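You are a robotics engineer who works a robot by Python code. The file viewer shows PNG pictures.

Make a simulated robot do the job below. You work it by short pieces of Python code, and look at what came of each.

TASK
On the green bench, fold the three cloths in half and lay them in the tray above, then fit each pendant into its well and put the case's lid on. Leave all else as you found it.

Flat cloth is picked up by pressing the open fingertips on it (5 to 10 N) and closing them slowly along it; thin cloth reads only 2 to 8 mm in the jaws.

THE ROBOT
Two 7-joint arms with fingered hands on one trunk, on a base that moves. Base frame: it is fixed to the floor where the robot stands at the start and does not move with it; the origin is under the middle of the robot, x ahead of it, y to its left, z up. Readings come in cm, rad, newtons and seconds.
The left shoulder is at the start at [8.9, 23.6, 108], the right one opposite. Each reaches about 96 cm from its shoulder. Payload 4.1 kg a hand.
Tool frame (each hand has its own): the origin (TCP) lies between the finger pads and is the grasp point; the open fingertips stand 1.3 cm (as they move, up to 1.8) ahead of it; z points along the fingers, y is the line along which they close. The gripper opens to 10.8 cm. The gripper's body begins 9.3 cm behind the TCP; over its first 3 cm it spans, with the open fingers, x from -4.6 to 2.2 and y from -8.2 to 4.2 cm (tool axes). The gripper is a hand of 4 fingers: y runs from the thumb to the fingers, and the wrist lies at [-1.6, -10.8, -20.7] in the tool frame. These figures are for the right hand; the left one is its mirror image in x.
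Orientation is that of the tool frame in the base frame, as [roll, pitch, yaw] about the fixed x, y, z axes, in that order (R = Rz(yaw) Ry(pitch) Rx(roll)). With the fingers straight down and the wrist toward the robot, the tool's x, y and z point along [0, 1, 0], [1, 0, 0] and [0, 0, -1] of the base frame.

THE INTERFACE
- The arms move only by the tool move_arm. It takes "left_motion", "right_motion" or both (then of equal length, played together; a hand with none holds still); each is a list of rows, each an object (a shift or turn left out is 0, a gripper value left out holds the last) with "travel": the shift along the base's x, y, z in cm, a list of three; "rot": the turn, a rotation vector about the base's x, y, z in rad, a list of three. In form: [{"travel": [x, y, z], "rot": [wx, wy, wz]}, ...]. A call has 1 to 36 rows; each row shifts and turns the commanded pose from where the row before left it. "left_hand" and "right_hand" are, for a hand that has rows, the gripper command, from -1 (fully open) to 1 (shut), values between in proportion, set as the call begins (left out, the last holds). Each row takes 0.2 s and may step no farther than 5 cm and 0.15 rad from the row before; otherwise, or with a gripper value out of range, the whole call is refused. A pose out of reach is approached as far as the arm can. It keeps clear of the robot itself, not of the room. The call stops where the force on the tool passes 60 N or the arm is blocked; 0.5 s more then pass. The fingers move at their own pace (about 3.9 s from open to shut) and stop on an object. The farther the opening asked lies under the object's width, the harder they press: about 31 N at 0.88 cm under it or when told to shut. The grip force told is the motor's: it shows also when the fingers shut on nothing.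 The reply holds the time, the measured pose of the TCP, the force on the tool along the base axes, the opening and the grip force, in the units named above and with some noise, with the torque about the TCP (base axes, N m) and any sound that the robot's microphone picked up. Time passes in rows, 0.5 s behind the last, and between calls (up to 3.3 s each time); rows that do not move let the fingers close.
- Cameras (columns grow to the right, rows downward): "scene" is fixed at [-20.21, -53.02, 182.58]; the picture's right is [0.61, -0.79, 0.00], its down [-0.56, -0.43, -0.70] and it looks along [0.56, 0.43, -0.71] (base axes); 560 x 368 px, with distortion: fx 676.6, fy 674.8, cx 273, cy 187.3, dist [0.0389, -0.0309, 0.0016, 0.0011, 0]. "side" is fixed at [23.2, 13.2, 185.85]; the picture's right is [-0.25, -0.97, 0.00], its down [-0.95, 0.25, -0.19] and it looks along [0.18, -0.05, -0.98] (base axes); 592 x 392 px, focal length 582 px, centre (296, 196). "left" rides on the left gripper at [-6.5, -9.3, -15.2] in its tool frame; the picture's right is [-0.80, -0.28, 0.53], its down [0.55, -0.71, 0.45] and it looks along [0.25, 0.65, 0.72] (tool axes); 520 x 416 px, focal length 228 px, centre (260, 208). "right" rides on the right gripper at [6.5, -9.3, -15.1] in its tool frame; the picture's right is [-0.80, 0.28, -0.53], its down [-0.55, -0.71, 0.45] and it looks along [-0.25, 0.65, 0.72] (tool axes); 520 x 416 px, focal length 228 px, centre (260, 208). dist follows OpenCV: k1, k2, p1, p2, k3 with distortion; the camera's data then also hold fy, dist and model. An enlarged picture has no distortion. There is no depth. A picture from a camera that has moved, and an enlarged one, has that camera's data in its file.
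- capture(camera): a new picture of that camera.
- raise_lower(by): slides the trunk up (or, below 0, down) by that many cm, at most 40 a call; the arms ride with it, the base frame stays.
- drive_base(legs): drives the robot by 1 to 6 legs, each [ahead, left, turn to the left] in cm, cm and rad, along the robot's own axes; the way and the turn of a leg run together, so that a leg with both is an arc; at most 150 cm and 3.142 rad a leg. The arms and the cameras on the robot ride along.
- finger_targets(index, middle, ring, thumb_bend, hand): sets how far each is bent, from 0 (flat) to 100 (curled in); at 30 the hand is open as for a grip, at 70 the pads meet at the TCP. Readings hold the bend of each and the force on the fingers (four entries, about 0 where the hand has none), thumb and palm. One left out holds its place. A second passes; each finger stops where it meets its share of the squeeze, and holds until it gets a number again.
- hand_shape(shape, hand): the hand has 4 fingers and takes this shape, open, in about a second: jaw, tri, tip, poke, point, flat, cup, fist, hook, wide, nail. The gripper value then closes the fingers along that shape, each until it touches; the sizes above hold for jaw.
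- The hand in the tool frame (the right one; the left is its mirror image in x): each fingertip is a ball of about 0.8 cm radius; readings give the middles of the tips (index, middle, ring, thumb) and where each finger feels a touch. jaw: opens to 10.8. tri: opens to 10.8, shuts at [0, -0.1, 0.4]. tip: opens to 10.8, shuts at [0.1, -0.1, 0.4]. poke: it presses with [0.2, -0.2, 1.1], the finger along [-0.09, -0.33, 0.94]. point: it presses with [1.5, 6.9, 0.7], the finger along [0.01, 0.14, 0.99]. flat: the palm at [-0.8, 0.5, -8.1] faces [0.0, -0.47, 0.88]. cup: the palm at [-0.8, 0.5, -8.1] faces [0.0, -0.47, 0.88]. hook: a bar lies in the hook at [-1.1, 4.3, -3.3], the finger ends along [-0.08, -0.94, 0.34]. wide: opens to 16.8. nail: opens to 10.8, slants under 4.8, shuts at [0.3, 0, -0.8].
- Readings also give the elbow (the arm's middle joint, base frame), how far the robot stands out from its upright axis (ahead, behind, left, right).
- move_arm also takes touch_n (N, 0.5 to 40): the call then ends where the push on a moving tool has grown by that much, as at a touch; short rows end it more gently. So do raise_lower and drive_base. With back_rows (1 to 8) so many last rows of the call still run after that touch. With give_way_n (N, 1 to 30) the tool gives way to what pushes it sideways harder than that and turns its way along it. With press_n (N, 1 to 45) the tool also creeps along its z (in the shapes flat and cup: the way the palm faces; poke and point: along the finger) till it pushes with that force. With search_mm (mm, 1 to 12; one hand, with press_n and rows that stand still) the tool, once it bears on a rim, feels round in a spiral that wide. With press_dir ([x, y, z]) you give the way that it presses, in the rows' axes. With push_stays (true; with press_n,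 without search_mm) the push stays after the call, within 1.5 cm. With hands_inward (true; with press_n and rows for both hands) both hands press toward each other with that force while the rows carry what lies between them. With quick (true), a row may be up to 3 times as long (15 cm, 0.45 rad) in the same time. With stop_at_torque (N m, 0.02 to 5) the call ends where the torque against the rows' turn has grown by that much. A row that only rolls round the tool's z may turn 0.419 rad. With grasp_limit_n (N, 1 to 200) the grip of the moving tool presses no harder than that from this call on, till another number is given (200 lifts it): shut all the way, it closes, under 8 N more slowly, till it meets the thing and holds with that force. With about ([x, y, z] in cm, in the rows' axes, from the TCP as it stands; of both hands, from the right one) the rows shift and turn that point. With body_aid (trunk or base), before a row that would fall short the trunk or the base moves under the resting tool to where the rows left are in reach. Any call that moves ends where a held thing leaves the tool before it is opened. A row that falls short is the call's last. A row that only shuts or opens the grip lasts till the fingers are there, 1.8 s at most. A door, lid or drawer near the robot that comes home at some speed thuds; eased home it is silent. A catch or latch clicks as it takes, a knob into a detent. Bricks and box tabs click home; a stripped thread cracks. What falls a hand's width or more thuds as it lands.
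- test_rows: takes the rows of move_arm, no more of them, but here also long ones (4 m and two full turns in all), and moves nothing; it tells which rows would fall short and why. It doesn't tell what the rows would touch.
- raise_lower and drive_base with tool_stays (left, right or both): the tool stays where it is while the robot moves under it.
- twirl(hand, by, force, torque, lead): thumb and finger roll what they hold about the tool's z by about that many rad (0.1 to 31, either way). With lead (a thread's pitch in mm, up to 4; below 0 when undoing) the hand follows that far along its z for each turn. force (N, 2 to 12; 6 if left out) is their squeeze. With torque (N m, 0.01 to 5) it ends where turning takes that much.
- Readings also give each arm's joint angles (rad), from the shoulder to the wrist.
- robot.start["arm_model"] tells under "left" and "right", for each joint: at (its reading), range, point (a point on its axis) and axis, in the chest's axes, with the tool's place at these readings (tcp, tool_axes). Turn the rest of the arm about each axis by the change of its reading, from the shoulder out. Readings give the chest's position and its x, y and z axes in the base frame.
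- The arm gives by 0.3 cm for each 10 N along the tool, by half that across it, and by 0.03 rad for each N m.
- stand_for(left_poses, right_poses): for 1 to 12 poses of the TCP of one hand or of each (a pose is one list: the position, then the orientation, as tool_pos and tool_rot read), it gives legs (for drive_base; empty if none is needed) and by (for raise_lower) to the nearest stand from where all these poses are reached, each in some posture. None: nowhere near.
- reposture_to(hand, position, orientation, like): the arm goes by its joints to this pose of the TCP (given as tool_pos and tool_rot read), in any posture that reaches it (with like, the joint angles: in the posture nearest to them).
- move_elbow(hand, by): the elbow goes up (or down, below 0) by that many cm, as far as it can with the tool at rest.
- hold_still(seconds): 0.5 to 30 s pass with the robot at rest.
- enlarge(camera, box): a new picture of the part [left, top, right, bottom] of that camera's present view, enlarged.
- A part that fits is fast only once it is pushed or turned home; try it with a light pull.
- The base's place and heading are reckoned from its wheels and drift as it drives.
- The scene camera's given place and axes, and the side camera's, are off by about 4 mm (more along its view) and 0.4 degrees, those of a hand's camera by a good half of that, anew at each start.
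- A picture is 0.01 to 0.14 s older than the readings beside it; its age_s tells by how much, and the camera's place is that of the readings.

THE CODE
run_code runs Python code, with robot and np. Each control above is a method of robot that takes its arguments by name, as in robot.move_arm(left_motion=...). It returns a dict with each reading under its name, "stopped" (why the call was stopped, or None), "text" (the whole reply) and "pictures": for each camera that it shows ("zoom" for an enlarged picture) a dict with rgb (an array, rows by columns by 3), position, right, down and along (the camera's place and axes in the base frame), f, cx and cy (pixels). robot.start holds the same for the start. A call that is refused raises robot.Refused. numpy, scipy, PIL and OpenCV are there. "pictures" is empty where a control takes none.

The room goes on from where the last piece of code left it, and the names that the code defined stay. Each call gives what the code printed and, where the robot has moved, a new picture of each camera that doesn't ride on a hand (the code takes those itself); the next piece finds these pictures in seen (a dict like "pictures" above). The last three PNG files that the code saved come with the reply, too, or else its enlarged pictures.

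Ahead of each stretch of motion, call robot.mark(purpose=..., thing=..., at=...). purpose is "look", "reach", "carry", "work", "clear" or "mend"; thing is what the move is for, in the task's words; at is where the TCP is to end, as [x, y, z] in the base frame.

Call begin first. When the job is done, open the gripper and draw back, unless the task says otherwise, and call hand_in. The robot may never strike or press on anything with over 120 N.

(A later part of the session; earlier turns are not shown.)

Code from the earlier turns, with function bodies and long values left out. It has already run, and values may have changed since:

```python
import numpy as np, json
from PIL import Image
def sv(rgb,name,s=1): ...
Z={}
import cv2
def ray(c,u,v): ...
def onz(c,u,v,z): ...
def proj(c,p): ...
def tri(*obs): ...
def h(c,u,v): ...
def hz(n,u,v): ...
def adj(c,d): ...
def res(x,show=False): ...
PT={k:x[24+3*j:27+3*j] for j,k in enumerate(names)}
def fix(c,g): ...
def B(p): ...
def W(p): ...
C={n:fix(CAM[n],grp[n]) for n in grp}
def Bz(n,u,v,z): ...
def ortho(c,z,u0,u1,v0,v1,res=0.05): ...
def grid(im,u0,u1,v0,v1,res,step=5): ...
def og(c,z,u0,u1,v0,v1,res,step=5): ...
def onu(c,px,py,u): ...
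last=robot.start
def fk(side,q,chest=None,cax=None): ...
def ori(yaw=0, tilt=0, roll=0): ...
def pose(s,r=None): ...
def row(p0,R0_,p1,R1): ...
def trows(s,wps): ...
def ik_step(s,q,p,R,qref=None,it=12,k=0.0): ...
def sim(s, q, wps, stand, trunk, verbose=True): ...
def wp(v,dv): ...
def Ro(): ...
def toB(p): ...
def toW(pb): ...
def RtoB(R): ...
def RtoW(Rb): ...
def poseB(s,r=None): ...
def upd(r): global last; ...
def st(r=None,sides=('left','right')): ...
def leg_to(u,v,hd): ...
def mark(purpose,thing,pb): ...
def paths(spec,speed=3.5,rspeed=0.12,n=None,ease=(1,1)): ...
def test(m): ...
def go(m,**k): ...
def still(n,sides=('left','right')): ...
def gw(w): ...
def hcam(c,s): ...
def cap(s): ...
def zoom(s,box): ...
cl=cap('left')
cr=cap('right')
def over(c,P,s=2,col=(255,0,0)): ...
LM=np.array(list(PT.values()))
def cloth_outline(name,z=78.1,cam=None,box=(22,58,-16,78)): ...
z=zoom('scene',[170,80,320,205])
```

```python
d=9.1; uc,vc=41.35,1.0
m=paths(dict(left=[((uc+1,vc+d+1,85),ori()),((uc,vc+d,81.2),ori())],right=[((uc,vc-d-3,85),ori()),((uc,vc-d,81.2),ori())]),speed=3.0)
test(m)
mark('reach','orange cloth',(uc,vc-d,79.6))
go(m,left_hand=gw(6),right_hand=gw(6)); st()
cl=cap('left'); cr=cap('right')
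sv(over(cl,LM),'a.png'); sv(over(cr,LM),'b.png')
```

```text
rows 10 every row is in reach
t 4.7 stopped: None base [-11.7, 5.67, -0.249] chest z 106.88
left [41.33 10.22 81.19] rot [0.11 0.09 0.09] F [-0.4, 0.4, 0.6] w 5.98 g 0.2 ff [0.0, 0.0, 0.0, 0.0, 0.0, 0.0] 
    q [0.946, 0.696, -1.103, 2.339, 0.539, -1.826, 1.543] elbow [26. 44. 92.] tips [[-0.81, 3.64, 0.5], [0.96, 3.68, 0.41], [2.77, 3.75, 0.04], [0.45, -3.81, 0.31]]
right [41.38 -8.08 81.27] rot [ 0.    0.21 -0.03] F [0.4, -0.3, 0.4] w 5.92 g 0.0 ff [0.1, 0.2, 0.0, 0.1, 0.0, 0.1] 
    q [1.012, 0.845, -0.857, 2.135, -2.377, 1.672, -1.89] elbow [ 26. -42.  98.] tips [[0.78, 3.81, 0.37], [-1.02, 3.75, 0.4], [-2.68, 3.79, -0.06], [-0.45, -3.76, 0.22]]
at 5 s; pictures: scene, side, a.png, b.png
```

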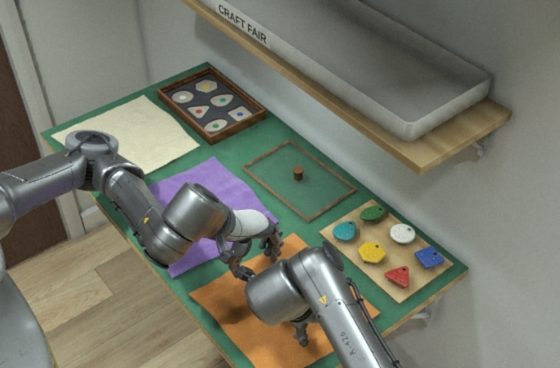

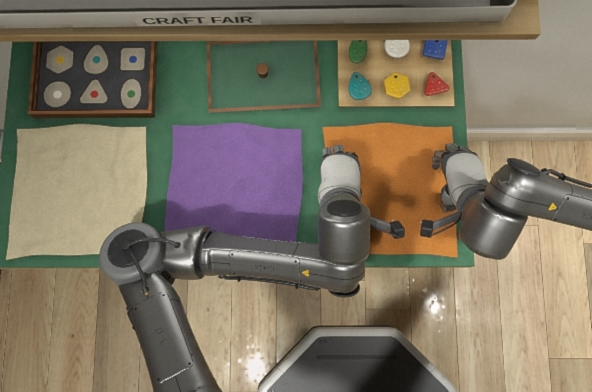

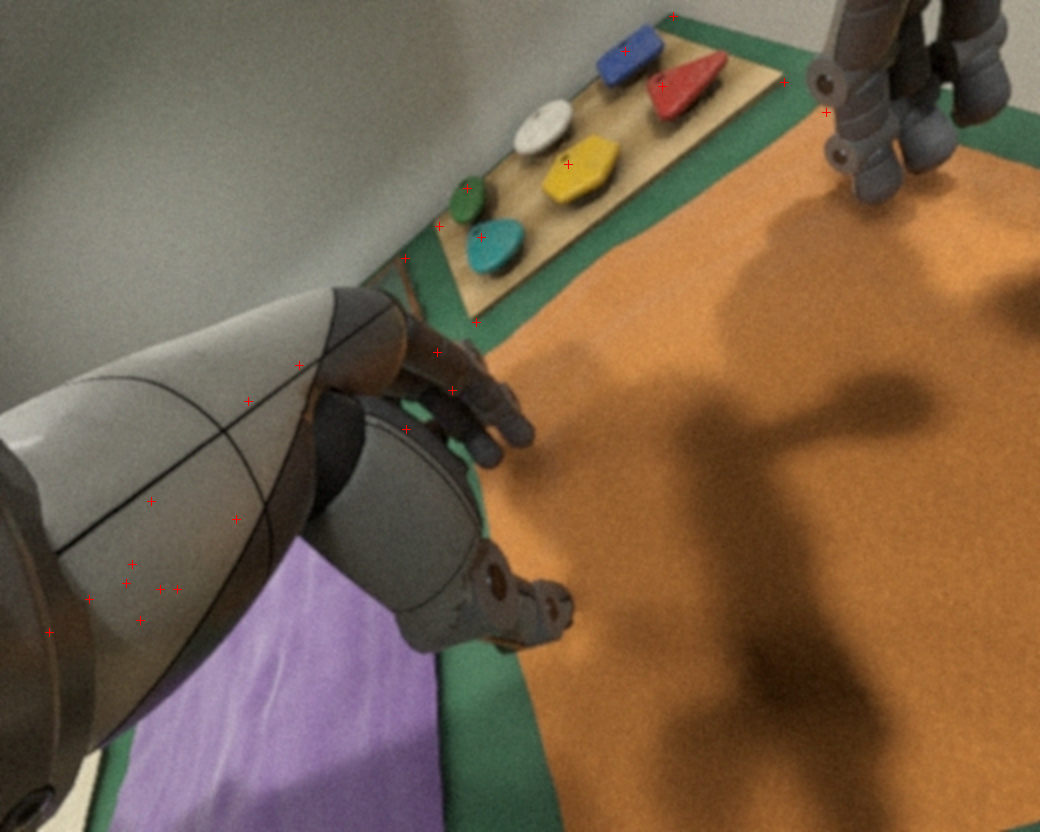

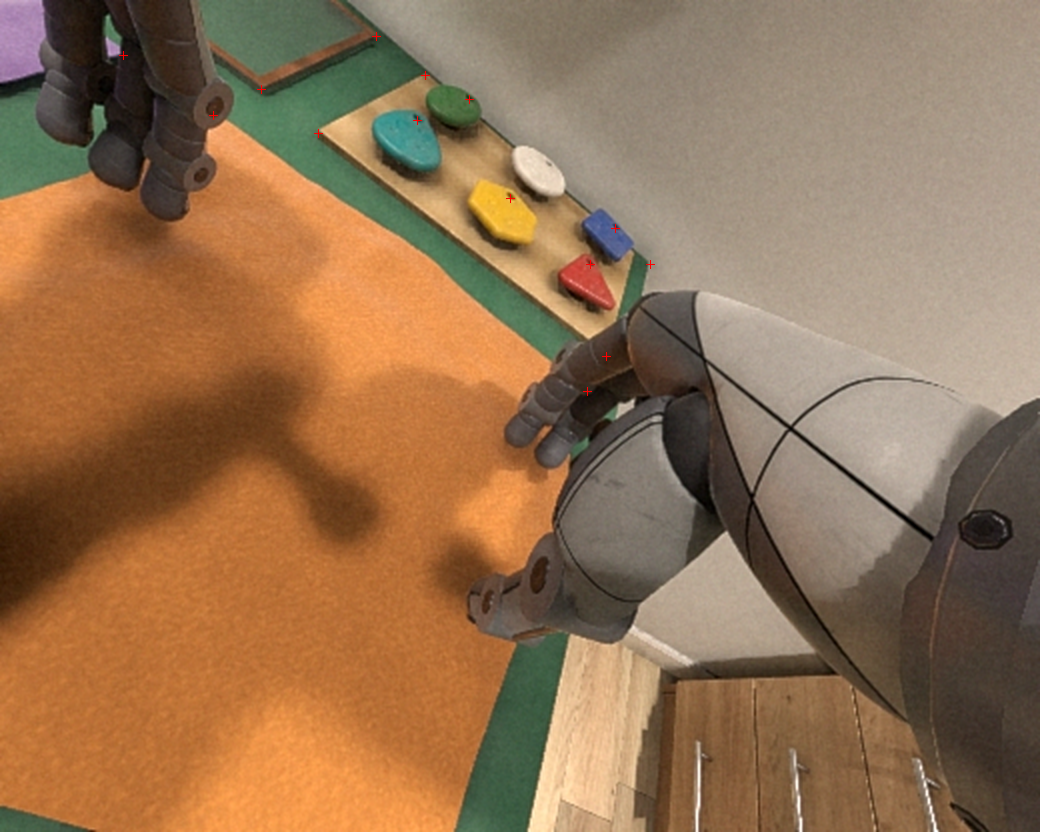

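```python
Z['scase3']=zoom('scene',[150,58,275,145]); sv(Z['scase3']['rgb'],'c.png',2)
a=og(cl,78.1,24,60,-16,18,0.06,2); b=og(cr,78.1,24,60,-16,18,0.06,2)
sv(np.hstack([a,b]),'a.png')
```

```text
at 5 s; pictures: c.png, a.png
```

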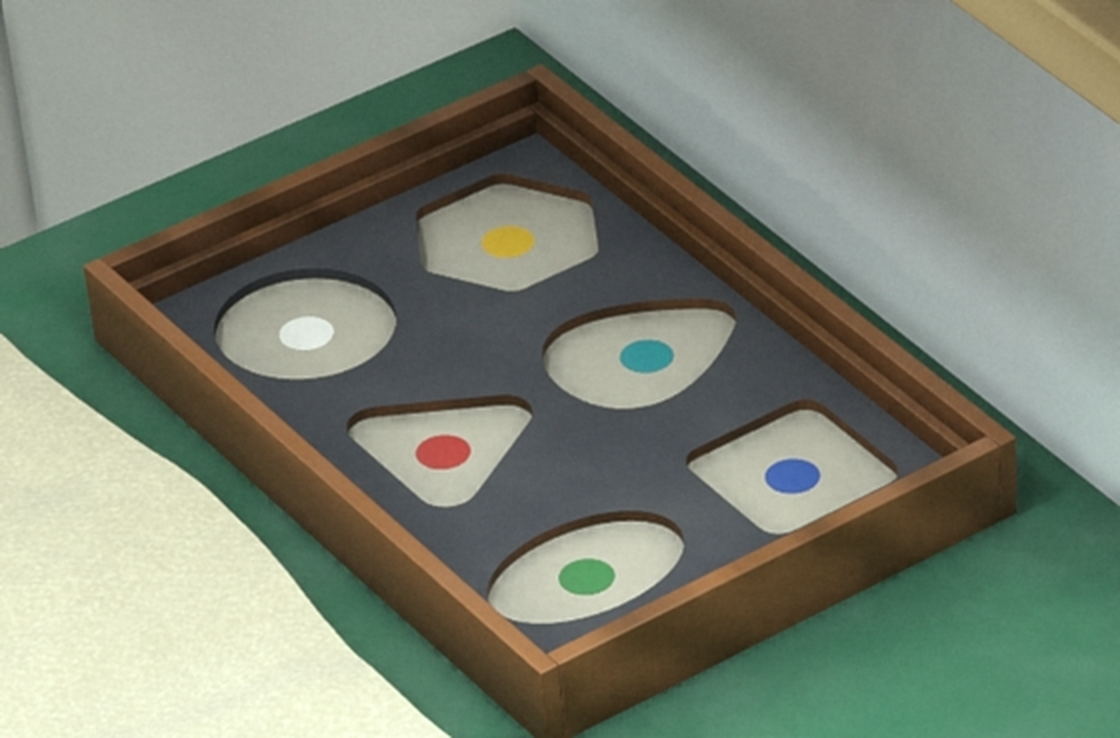

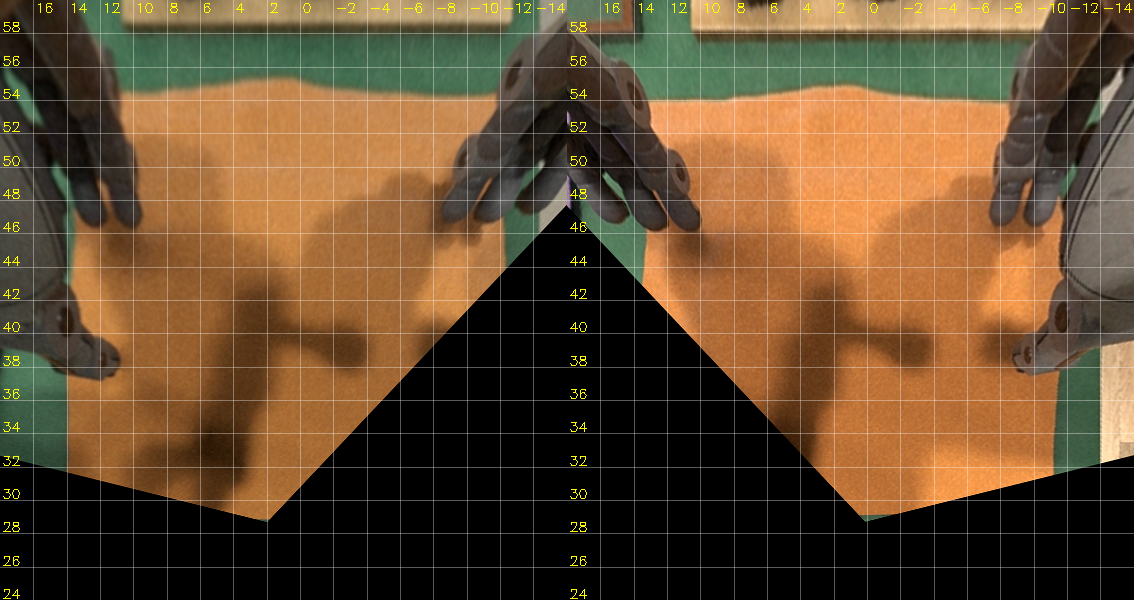

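```python
uc=41.45
m=paths(dict(left=[((uc,vc+d,78.6),ori())],right=[((uc,vc-d,78.6),ori())]),n=9,ease=(0,0))
go(m,touch_n=5); st()
```

```text
t 7.1 stopped: stopped in row 9 (right hand): the force on the tool changed by as much as was asked; the commanded pose now lies on the row's line, as far along as the tool got base [-11.7, 5.67, -0.249] chest z 106.87
left [41.45 10.1  79.36] rot [-0.   -0.21 -0.03] F [1.2, -1.4, 2.2] w 5.97 g 0.1 ff [0.0, 0.1, 0.1, 0.1, 0.0, 0.0] 
    q [0.918, 0.689, -1.133, 2.314, 0.485, -1.794, 1.538] elbow [26. 44. 91.] tips [[-0.95, 3.76, 0.47], [1.02, 3.8, 0.38], [2.77, 3.75, 0.04], [0.45, -3.81, 0.31]]
right [41.49 -8.   79.3 ] rot [-0.   -0.09 -0.03] F [-0.9, 0.8, 2.8] w 5.92 g 0.1 ff [0.0, 0.0, 0.1, 0.1, 0.1, 0.1] 
    q [0.986, 0.838, -0.887, 2.126, -2.421, 1.641, -1.883] elbow [ 25. -42.  97.] tips [[0.78, 3.81, 0.37], [-1.02, 3.75, 0.4], [-2.68, 3.79, -0.06], [-0.45, -3.76, 0.22]]
at 7 s; pictures: scene, side
```

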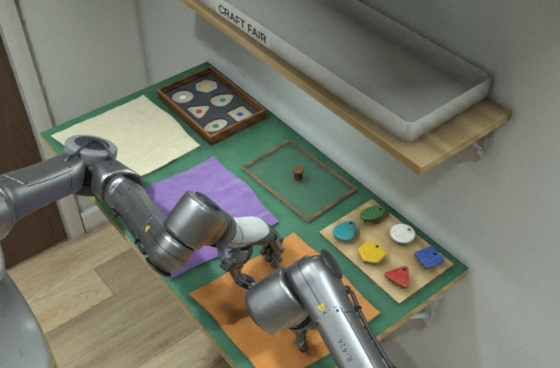

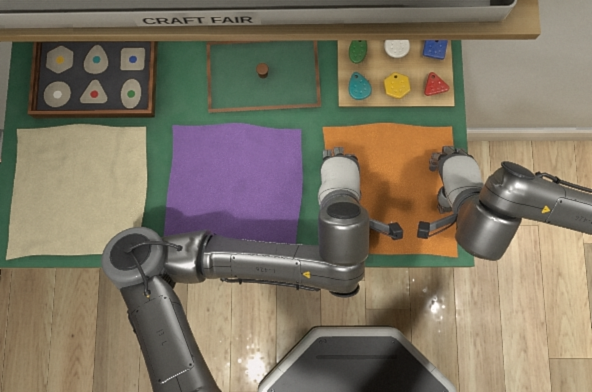

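```python
mark('work','orange cloth',(uc,vc-d,79.1))
go(still(4),press_n=8,push_stays=True); st()
```

```text
t 8.4 stopped: None base [-11.7, 5.67, -0.249] chest z 106.89
left [41.43 10.08 79.31] rot [ 0.11 -0.49  0.09] F [1.5, 1.0, 6.4] w 6.02 g 0.1 ff [0.0, 0.0, 0.0, 0.0, 0.0, 0.0] 
    q [0.915, 0.686, -1.136, 2.313, 0.475, -1.792, 1.538] elbow [26. 44. 91.] tips [[-0.81, 3.81, 0.53], [1.02, 3.8, 0.38], [2.77, 3.75, 0.04], [0.45, -3.81, 0.31]]
right [41.41 -8.03 79.27] rot [ 0.11 -0.32 -0.03] F [-0.9, 2.5, 9.9] w 6.04 g 0.0 ff [0.0, 0.0, 0.1, 0.0, 0.0, 0.1] 
    q [0.984, 0.841, -0.888, 2.128, -2.423, 1.635, -1.881] elbow [ 25. -43.  97.] tips [[0.89, 3.76, 0.38], [-0.98, 3.76, 0.4], [-2.68, 3.79, -0.06], [-0.45, -3.76, 0.22]]
at 8 s; pictures: scene, side
```

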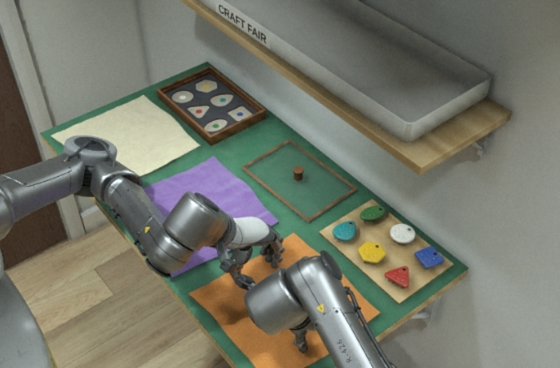

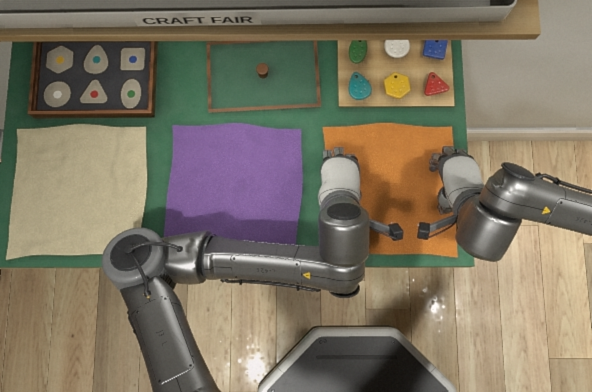

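```python
print(last['text'])
for s in('left','right'): print(s,B(last[s+'_wrist_force']),B(last[s+'_wrist_torque'])*100)
sv(zoom('right',[0,20,160,148])['rgb'],'a.png',2); sv(zoom('scene',[200,215,340,368])['rgb'],'b.png',2)
```

```text
time: 8.4
left_tool_pos: [42.64, -0.37, 79.31]
left_tool_rot: [3.133, -0.002, 1.325]
left_wrist_force: [1.5, 1.0, 6.4]
left_mean force: [1.62, 0.64, 5.71]
left_still pressing with: 8
left_wrist_torque: [-0.23, -0.2, 0.05]
left_width: 6.02
left_grip_force: 0.1
left_shape: jaw
left_bend: [48.0, 48.0, 48.0, 48.0]
left_finger forces: [0.0, 0.0, 0.0, 0.0, 0.0, 0.0]
left_fingertips: [[-0.81, 3.81, 0.53], [1.02, 3.8, 0.38], [2.77, 3.75, 0.04], [0.45, -3.81, 0.31]]
left_joint angles: [0.915, 0.686, -1.136, 2.313, 0.475, -1.792, 1.538]
left_elbow: [35.8, 36.6, 90.9]
right_tool_pos: [38.19, -17.92, 79.27]
right_tool_rot: [3.136, -0.002, 1.323]
right_wrist_force: [-0.9, 2.5, 9.9]
right_mean force: [-0.68, 1.58, 7.08]
right_still pressing with: 8
right_wrist_torque: [-0.1, 0.05, -0.25]
right_width: 6.04
right_grip_force: 0.0
right_shape: jaw
right_bend: [48.0, 48.0, 48.0, 48.0]
right_finger forces: [0.0, 0.0, 0.1, 0.0, 0.0, 0.1]
right_fingertips: [[0.89, 3.76, 0.38], [-0.98, 3.76, 0.4], [-2.68, 3.79, -0.06], [-0.45, -3.76, 0.22]]
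right_joint angles: [0.984, 0.841, -0.888, 2.128, -2.423, 1.635, -1.881]
right_elbow: [14.2, -47.5, 96.6]
left joints allow a turn about the tool's z of: [4.712, -0.873]
right joints allow a turn about the tool's z of: [0.698, -0.873]
trunk travel left (down, up): [-57.6, 36.4]
robot x, y, heading: [-11.7, 5.67, -0.249]
stands out: [62.0, 29.0, 48.0, 53.0]
chest position: [-11.41, 6.07, 106.89]
chest axes: [[0.9691, -0.2467, -0.0027], [0.2467, 0.9691, -0.0001], [0.0026, -0.0006, 1.0]]
left [1.21 1.34 6.4 ] [-17.4  -25.02   5.  ]
right [-1.48  2.2   9.9 ] [-10.92   2.4  -25.  ]
at 8 s; pictures: a.png, b.png
```

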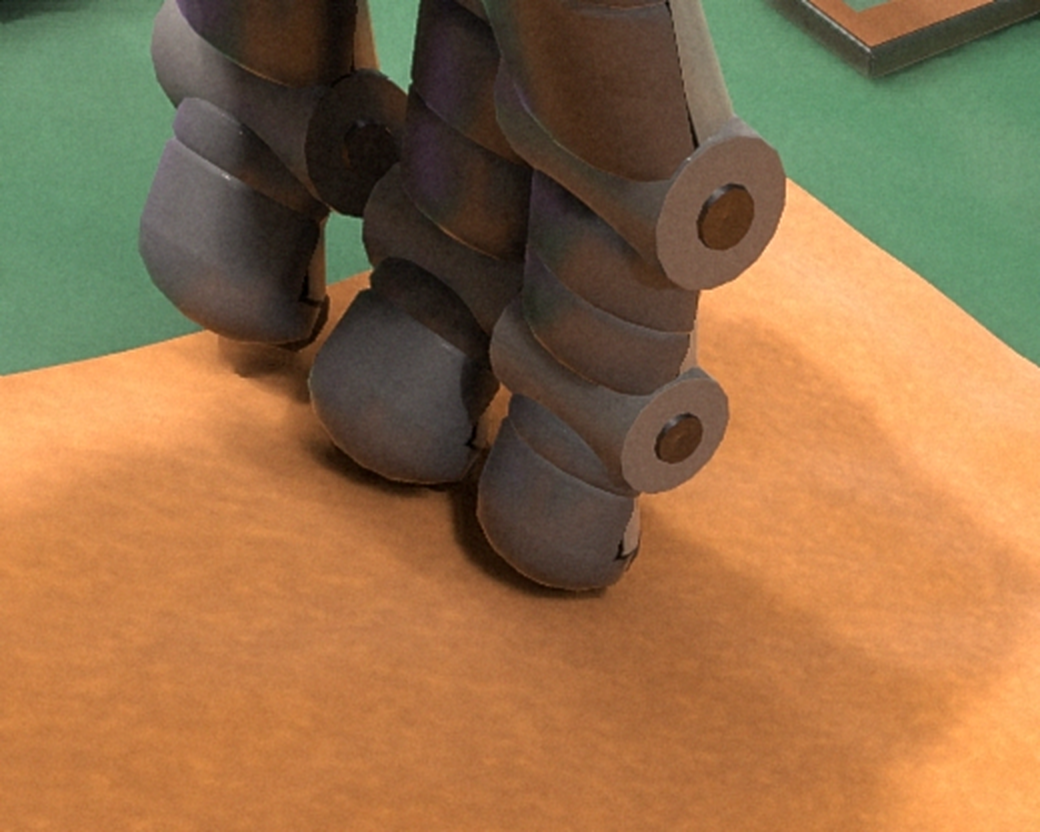

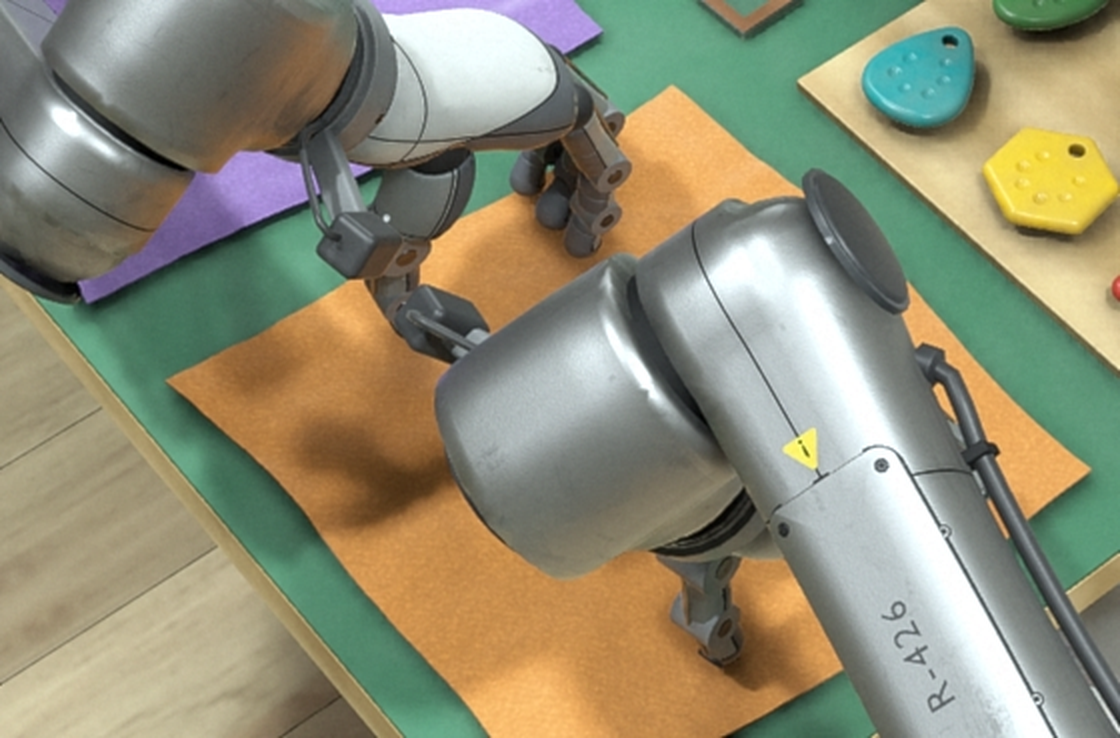

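```python
def lean(deg): return dict(travel=[0,0,0],rot=[float(a) for a in RtoW(np.eye(3))@[0,-np.radians(deg),0]])
Z0=dict(travel=[0,0,0])
rows=[lean(1.0)]+[Z0]*3
go(dict(left_motion=rows,right_motion=rows),left_hand=gw(3.8),right_hand=gw(3.8),press_n=8,push_stays=True); st()
for s in('left','right'): print(s,B(last[s+'_wrist_force']),B(last[s+'_wrist_torque'])*100)
zt=zoom('side',[300,105,490,275]); sv(og(zt,78.1,24,58,-16,18,0.04,2),'a.png')
cl=cap('left'); cr=cap('right'); sv(np.hstack([cl['rgb'],cr['rgb']]),'b.png',1.5)
```

```text
t 9.8 stopped: stopped in row 4 (left hand): the held thing left the tool; the commanded pose is now the measured one base [-11.7, 5.67, -0.249] chest z 106.89
left [41.47 10.04 79.3 ] rot [-0.11 -1.18  0.09] F [1.8, 0.9, 7.4] w 3.42 g 0.1 ff [0.1, 0.0, 0.0, 0.0, 1.4, 0.0] 
    q [0.911, 0.688, -1.143, 2.316, 0.457, -1.791, 1.541] elbow [26. 44. 91.] tips [[-0.95, 2.68, 0.46], [0.94, 2.4, 0.44], [2.7, 2.67, 0.06], [0.08, -2.26, 0.19]]
right [41.47 -8.05 79.21] rot [ 0.23 -1.12 -0.03] F [2.4, 0.9, 3.7] w 1.9 g 15.2 ff [0.0, 0.1, 0.1, 0.1, 0.0, 0.0] 
    q [0.981, 0.843, -0.892, 2.138, -2.44, 1.634, -1.874] elbow [ 25. -43.  96.] tips [[0.78, 1.16, 0.25], [-0.94, 1.67, 0.24], [-2.66, 1.48, 0.0], [0.27, -0.07, -0.29]]
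left [1.52 1.31 7.4 ] [-29.14  13.27 -18.  ]
right [2.11 1.46 3.7 ] [-13.1    2.88  -1.  ]
at 11 s; pictures: scene, side, a.png, b.png
```

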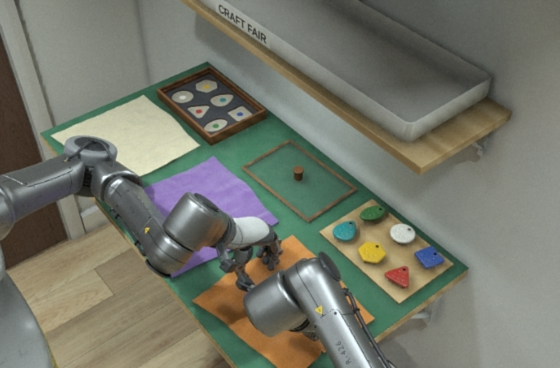

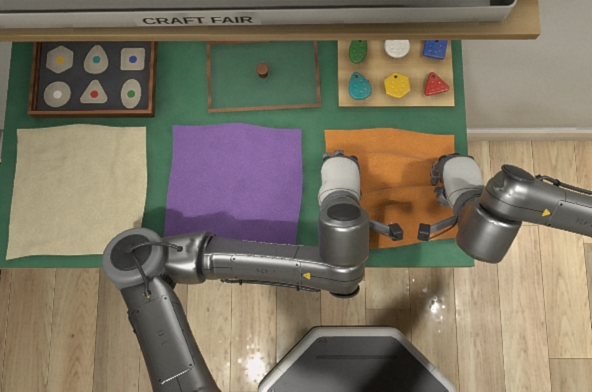

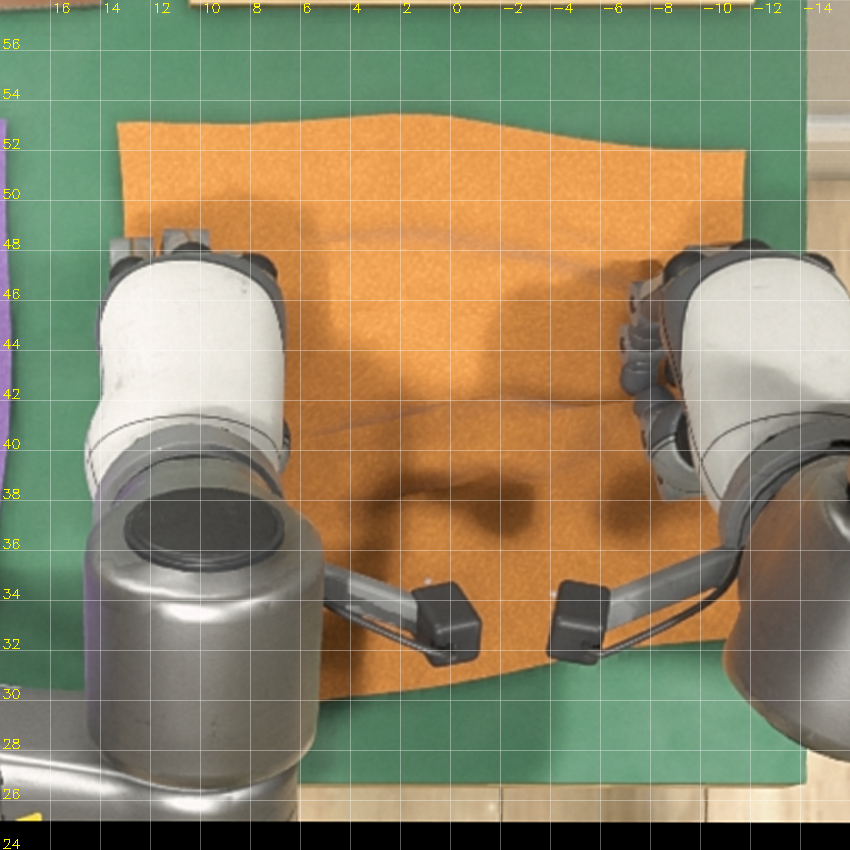

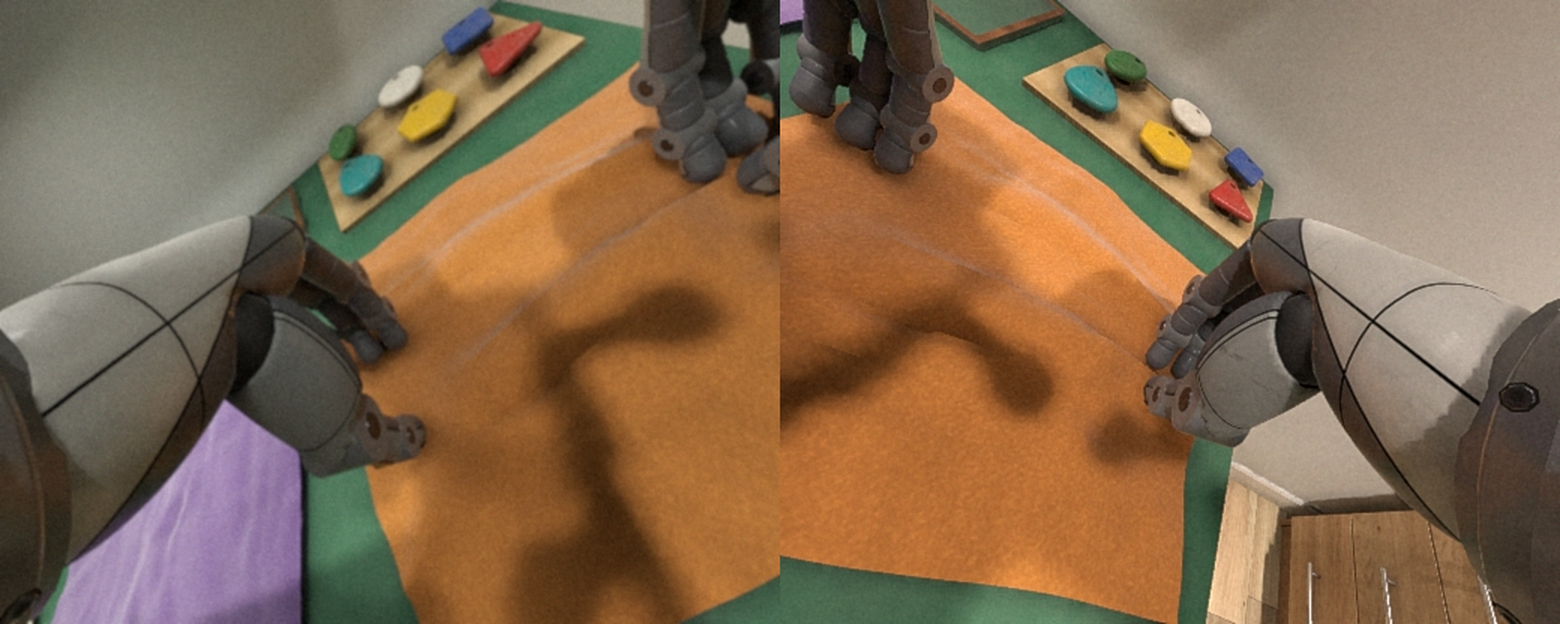

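```python
go(still(8),left_hand=1,right_hand=1,press_n=8); st()
for s in('left','right'): print(s,B(last[s+'_wrist_force']),B(last[s+'_wrist_torque'])*100)
zt=zoom('side',[300,105,490,275]); sv(og(zt,78.1,24,58,-16,18,0.04,2),'a.png')
cl=cap('left'); cr=cap('right'); sv(np.hstack([cl['rgb'],cr['rgb']]),'b.png',1.5)
sv(np.hstack([zoom('left',[380,20,520,160])['rgb'],zoom('right',[0,20,140,160])['rgb']]),'c.png',1.5)
```

```text
t 14.5 stopped: None base [-11.7, 5.67, -0.249] chest z 106.88
left [41.36 10.05 79.15] rot [-0.11 -1.01 -0.03] F [-1.9, 1.2, 6.6] w 0.0 g 30.6 ff [0.0, 0.0, 0.0, 0.0, 0.1, 0.1] 
    q [0.908, 0.688, -1.141, 2.314, 0.461, -1.787, 1.538] elbow [26. 44. 91.] tips [[-0.83, -0.11, 0.29], [1.01, -0.49, 0.21], [2.73, 0.03, 0.0], [-0.12, -0.82, 0.04]]
right [41.27 -8.2  79.32] rot [ 0.23 -1.12 -0.14] F [-3.4, -2.7, 7.4] w 0.0 g 30.9 ff [0.0, 0.0, 0.0, 0.0, 0.0, 0.0] 
    q [0.981, 0.845, -0.89, 2.142, -2.436, 1.635, -1.873] elbow [ 25. -43.  97.] tips [[0.98, 0.78, 0.59], [-1.14, -0.2, -0.07], [-2.73, 0.09, 0.13], [0.39, 0.56, -0.19]]
left [-2.14  0.7   6.6 ] [-9.02 19.38 23.  ]
right [-2.64 -3.45  7.4 ] [ -9.71   5.8  -23.  ]
at 15 s; pictures: scene, side, a.png, b.png, c.png
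```

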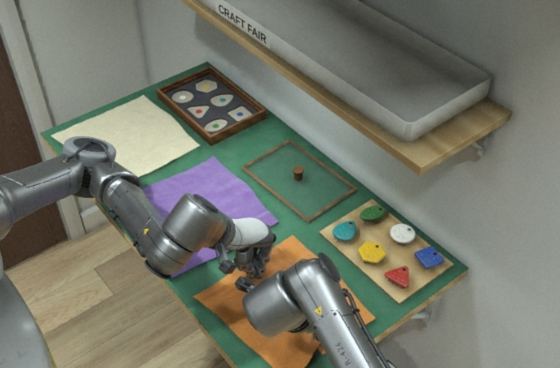

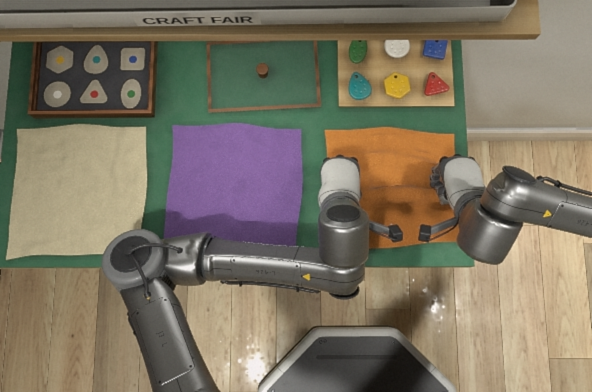

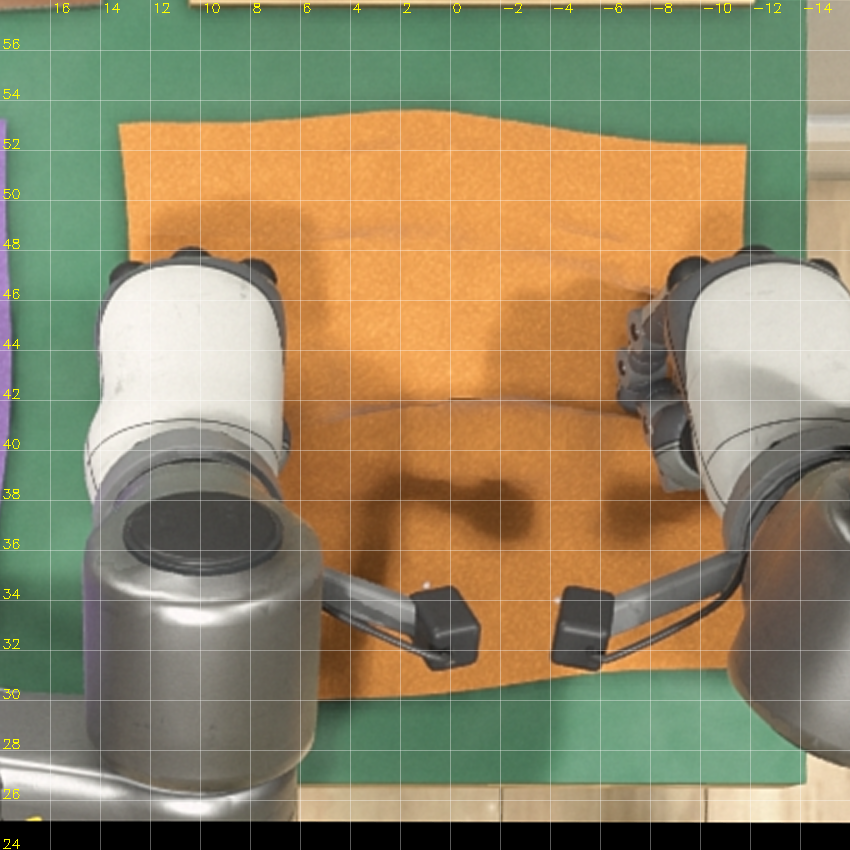

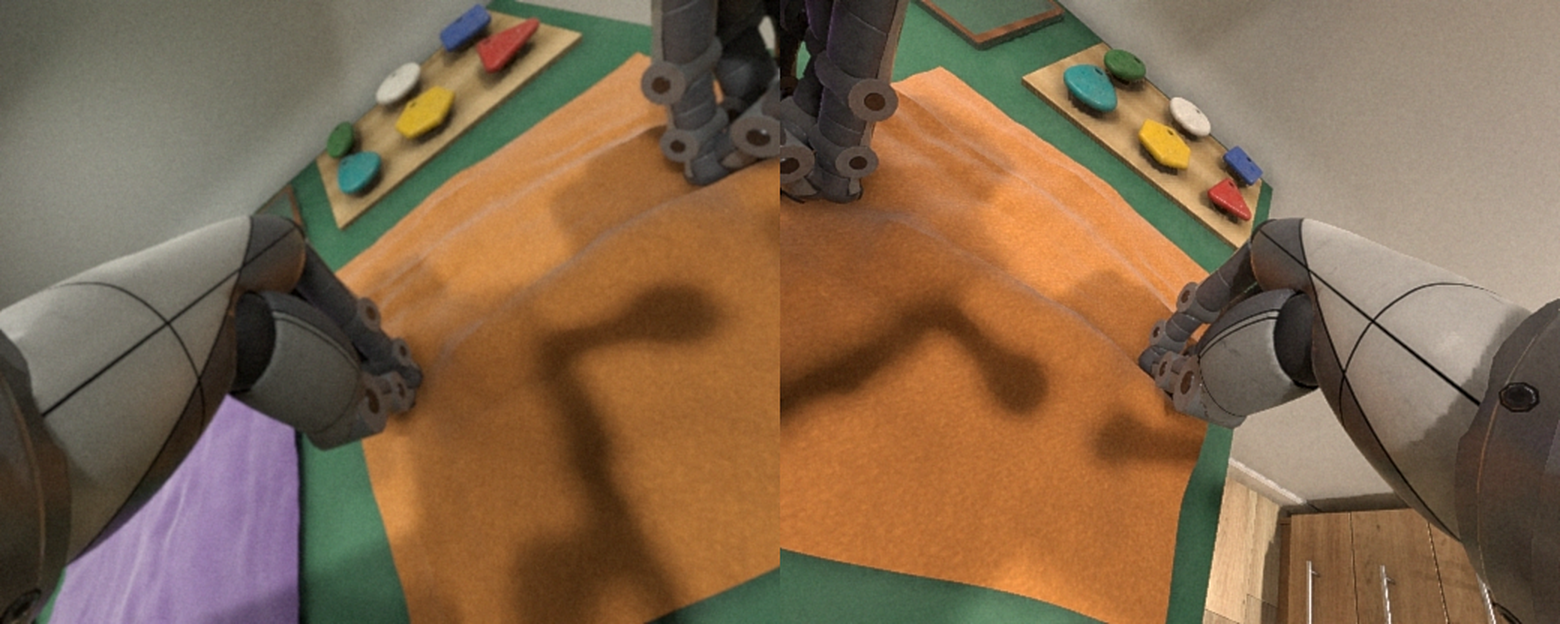

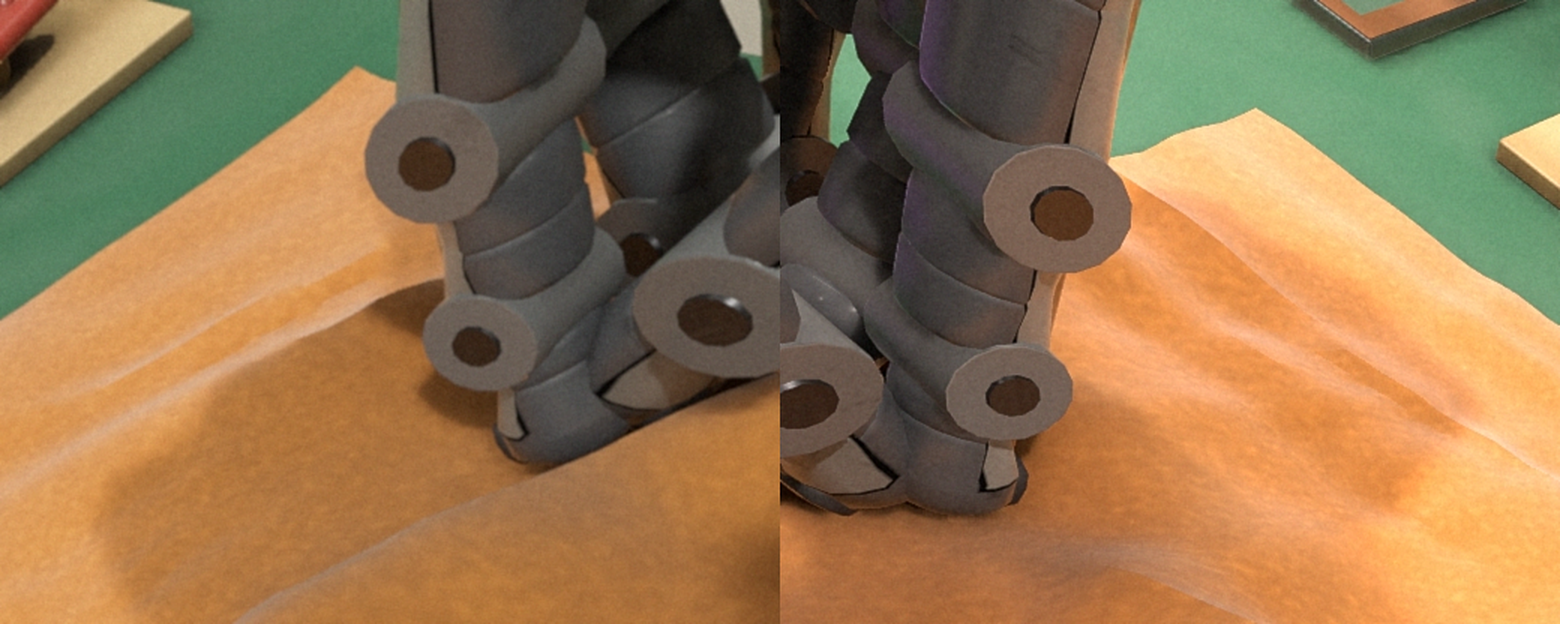

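```python
mark('work','orange cloth',(uc,vc-d,92))
m=paths(dict(left=[((41.4,vc+d,82.5),ori(0,1))],right=[((41.3,vc-d,82.5),ori(0,1))]),n=4,ease=(1,0))
go(m); st()
cl=cap('left'); cr=cap('right'); sv(np.hstack([cl['rgb'],cr['rgb']]),'b.png',1.5)
sv(np.hstack([zoom('left',[380,20,520,160])['rgb'],zoom('right',[0,20,140,160])['rgb']]),'c.png',1.5)
```

```text
t 15.6 stopped: stopped in row 3 (right hand): the held thing left the tool; the commanded pose is now the measured one base [-11.69, 5.67, -0.249] chest z 106.87
left [41.45 10.16 80.65] rot [-0.11 -1.01 -0.03] F [1.7, 0.5, 0.0] w 0.0 g 30.8 ff [0.2, 0.0, 0.0, 0.1, 0.1, 0.0] 
    q [0.927, 0.689, -1.114, 2.334, 0.492, -1.817, 1.536] elbow [26. 44. 91.] tips [[-0.88, 0.09, 0.4], [1.01, -0.49, 0.21], [2.73, 0.03, 0.0], [-0.19, -0.63, 0.04]]
right [41.36 -8.   80.73] rot [ 0.11 -1.01 -0.03] F [-0.1, 0.4, -0.6] w 0.0 g 31.1 ff [0.0, 0.0, 0.0, 0.0, 0.1, 0.0] 
    q [1.007, 0.848, -0.878, 2.147, -2.405, 1.656, -1.871] elbow [ 26. -43.  98.] tips [[0.99, 1.04, 0.49], [-1.12, -0.34, -0.1], [-2.73, 0.09, 0.13], [0.31, 0.64, -0.25]]
at 16 s; pictures: scene, side, b.png, c.png
```

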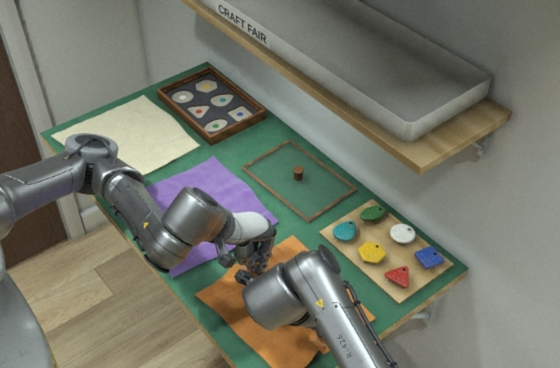

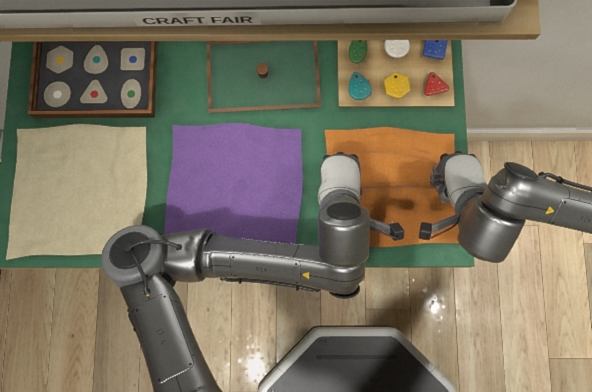

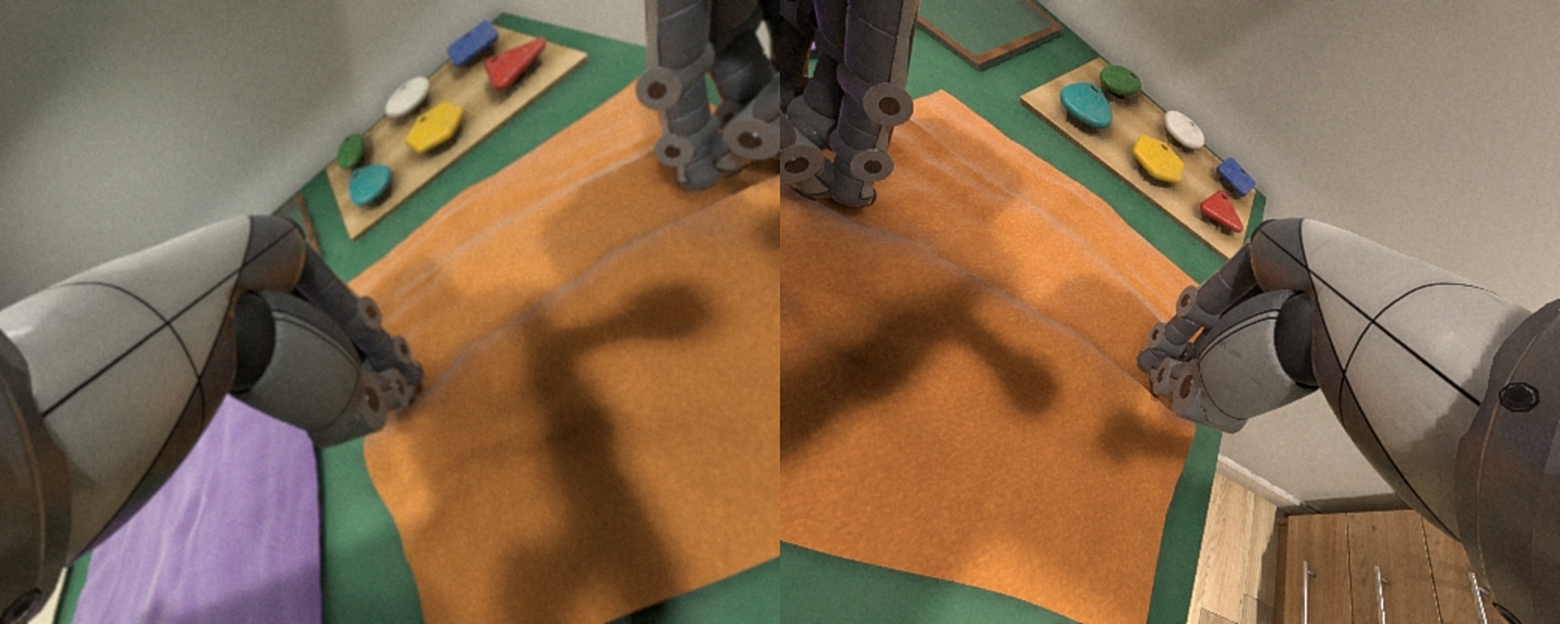

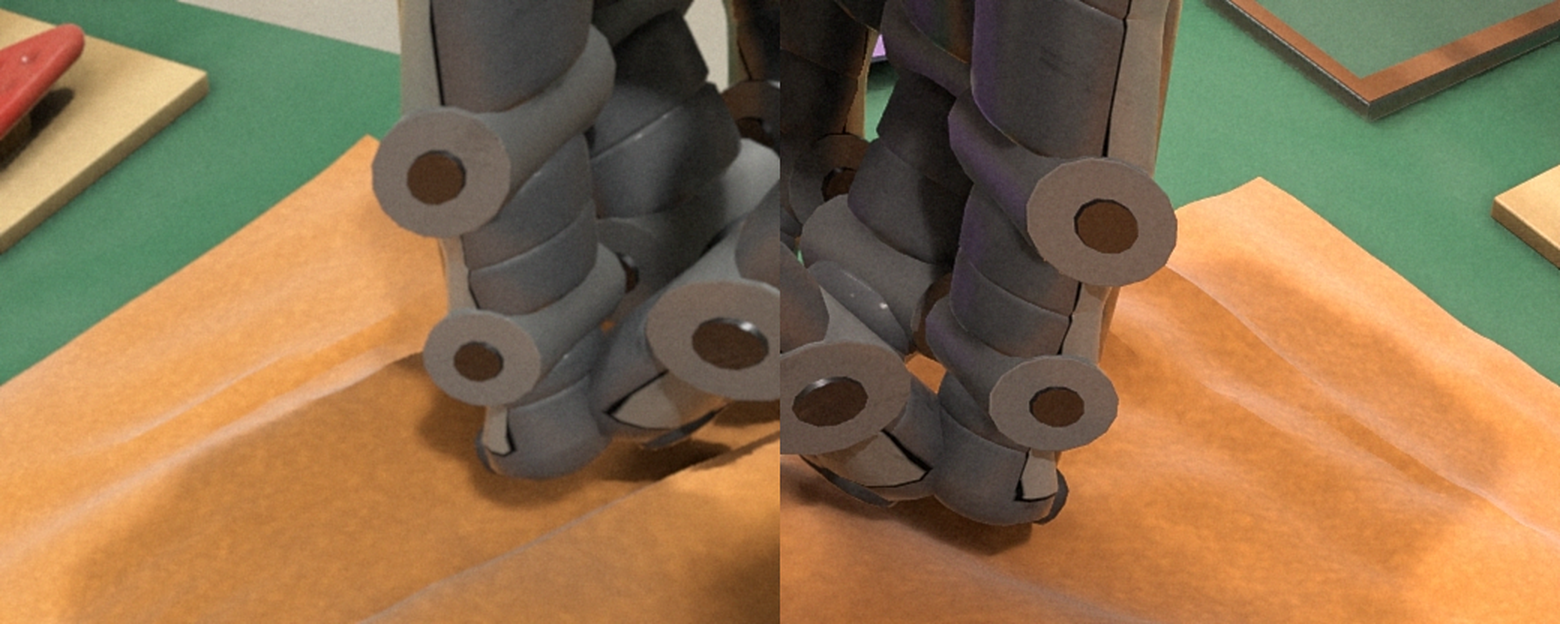

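```python
print(last['text'])
zt=zoom('side',[300,105,490,275]); sv(og(zt,78.1,24,58,-16,18,0.04,2),'a.png')
sv(zoom('scene',[190,225,385,368])['rgb'],'b.png',2)
sv(np.hstack([zoom('left',[210,190,330,310])['rgb'],zoom('right',[190,190,310,310])['rgb']]),'c.png',1.5)
```

```text
time: 15.6
left_tool_pos: [42.68, -0.3, 80.65]
left_tool_rot: [3.124, 0.002, 1.323]
left_wrist_force: [1.7, 0.5, 0.0]
left_wrist_torque: [-0.09, 0.17, -0.47]
left_width: 0.0
left_grip_force: 30.8
left_shape: jaw
left_bend: [71.0, 73.0, 72.0, 68.0]
left_finger forces: [0.2, 0.0, 0.0, 0.1, 0.1, 0.0]
left_fingertips: [[-0.88, 0.09, 0.4], [1.01, -0.49, 0.21], [2.73, 0.03, 0.0], [-0.19, -0.63, 0.04]]
left_joint angles: [0.927, 0.689, -1.114, 2.334, 0.492, -1.817, 1.536]
left_elbow: [36.1, 36.5, 91.4]
right_tool_pos: [38.14, -17.88, 80.73]
right_tool_rot: [3.124, -0.002, 1.323]
right_wrist_force: [-0.1, 0.4, -0.6]
right_wrist_torque: [-0.16, -0.02, -0.03]
right_width: 0.0
right_grip_force: 31.1
right_shape: jaw
right_bend: [66.0, 74.0, 71.0, 78.0]
right_finger forces: [0.0, 0.0, 0.0, 0.0, 0.1, 0.0]
right_fingertips: [[0.99, 1.04, 0.49], [-1.12, -0.34, -0.1], [-2.73, 0.09, 0.13], [0.31, 0.64, -0.25]]
right_joint angles: [1.007, 0.848, -0.878, 2.147, -2.405, 1.656, -1.871]
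right_elbow: [14.5, -47.5, 97.5]
left joints allow a turn about the tool's z of: [4.712, -0.873]
right joints allow a turn about the tool's z of: [0.698, -0.873]
trunk travel left (down, up): [-57.6, 36.4]
robot x, y, heading: [-11.69, 5.67, -0.249]
stands out: [59.0, 29.0, 48.0, 53.0]
chest position: [-11.3, 6.01, 106.87]
chest axes: [[0.9691, -0.2466, -0.0037], [0.2466, 0.9691, 0.0002], [0.0036, -0.0011, 1.0]]
stopped in row 3 (right hand): the held thing left the tool; the commanded pose is now the measured one
at 16 s; pictures: a.png, b.png, c.png
```

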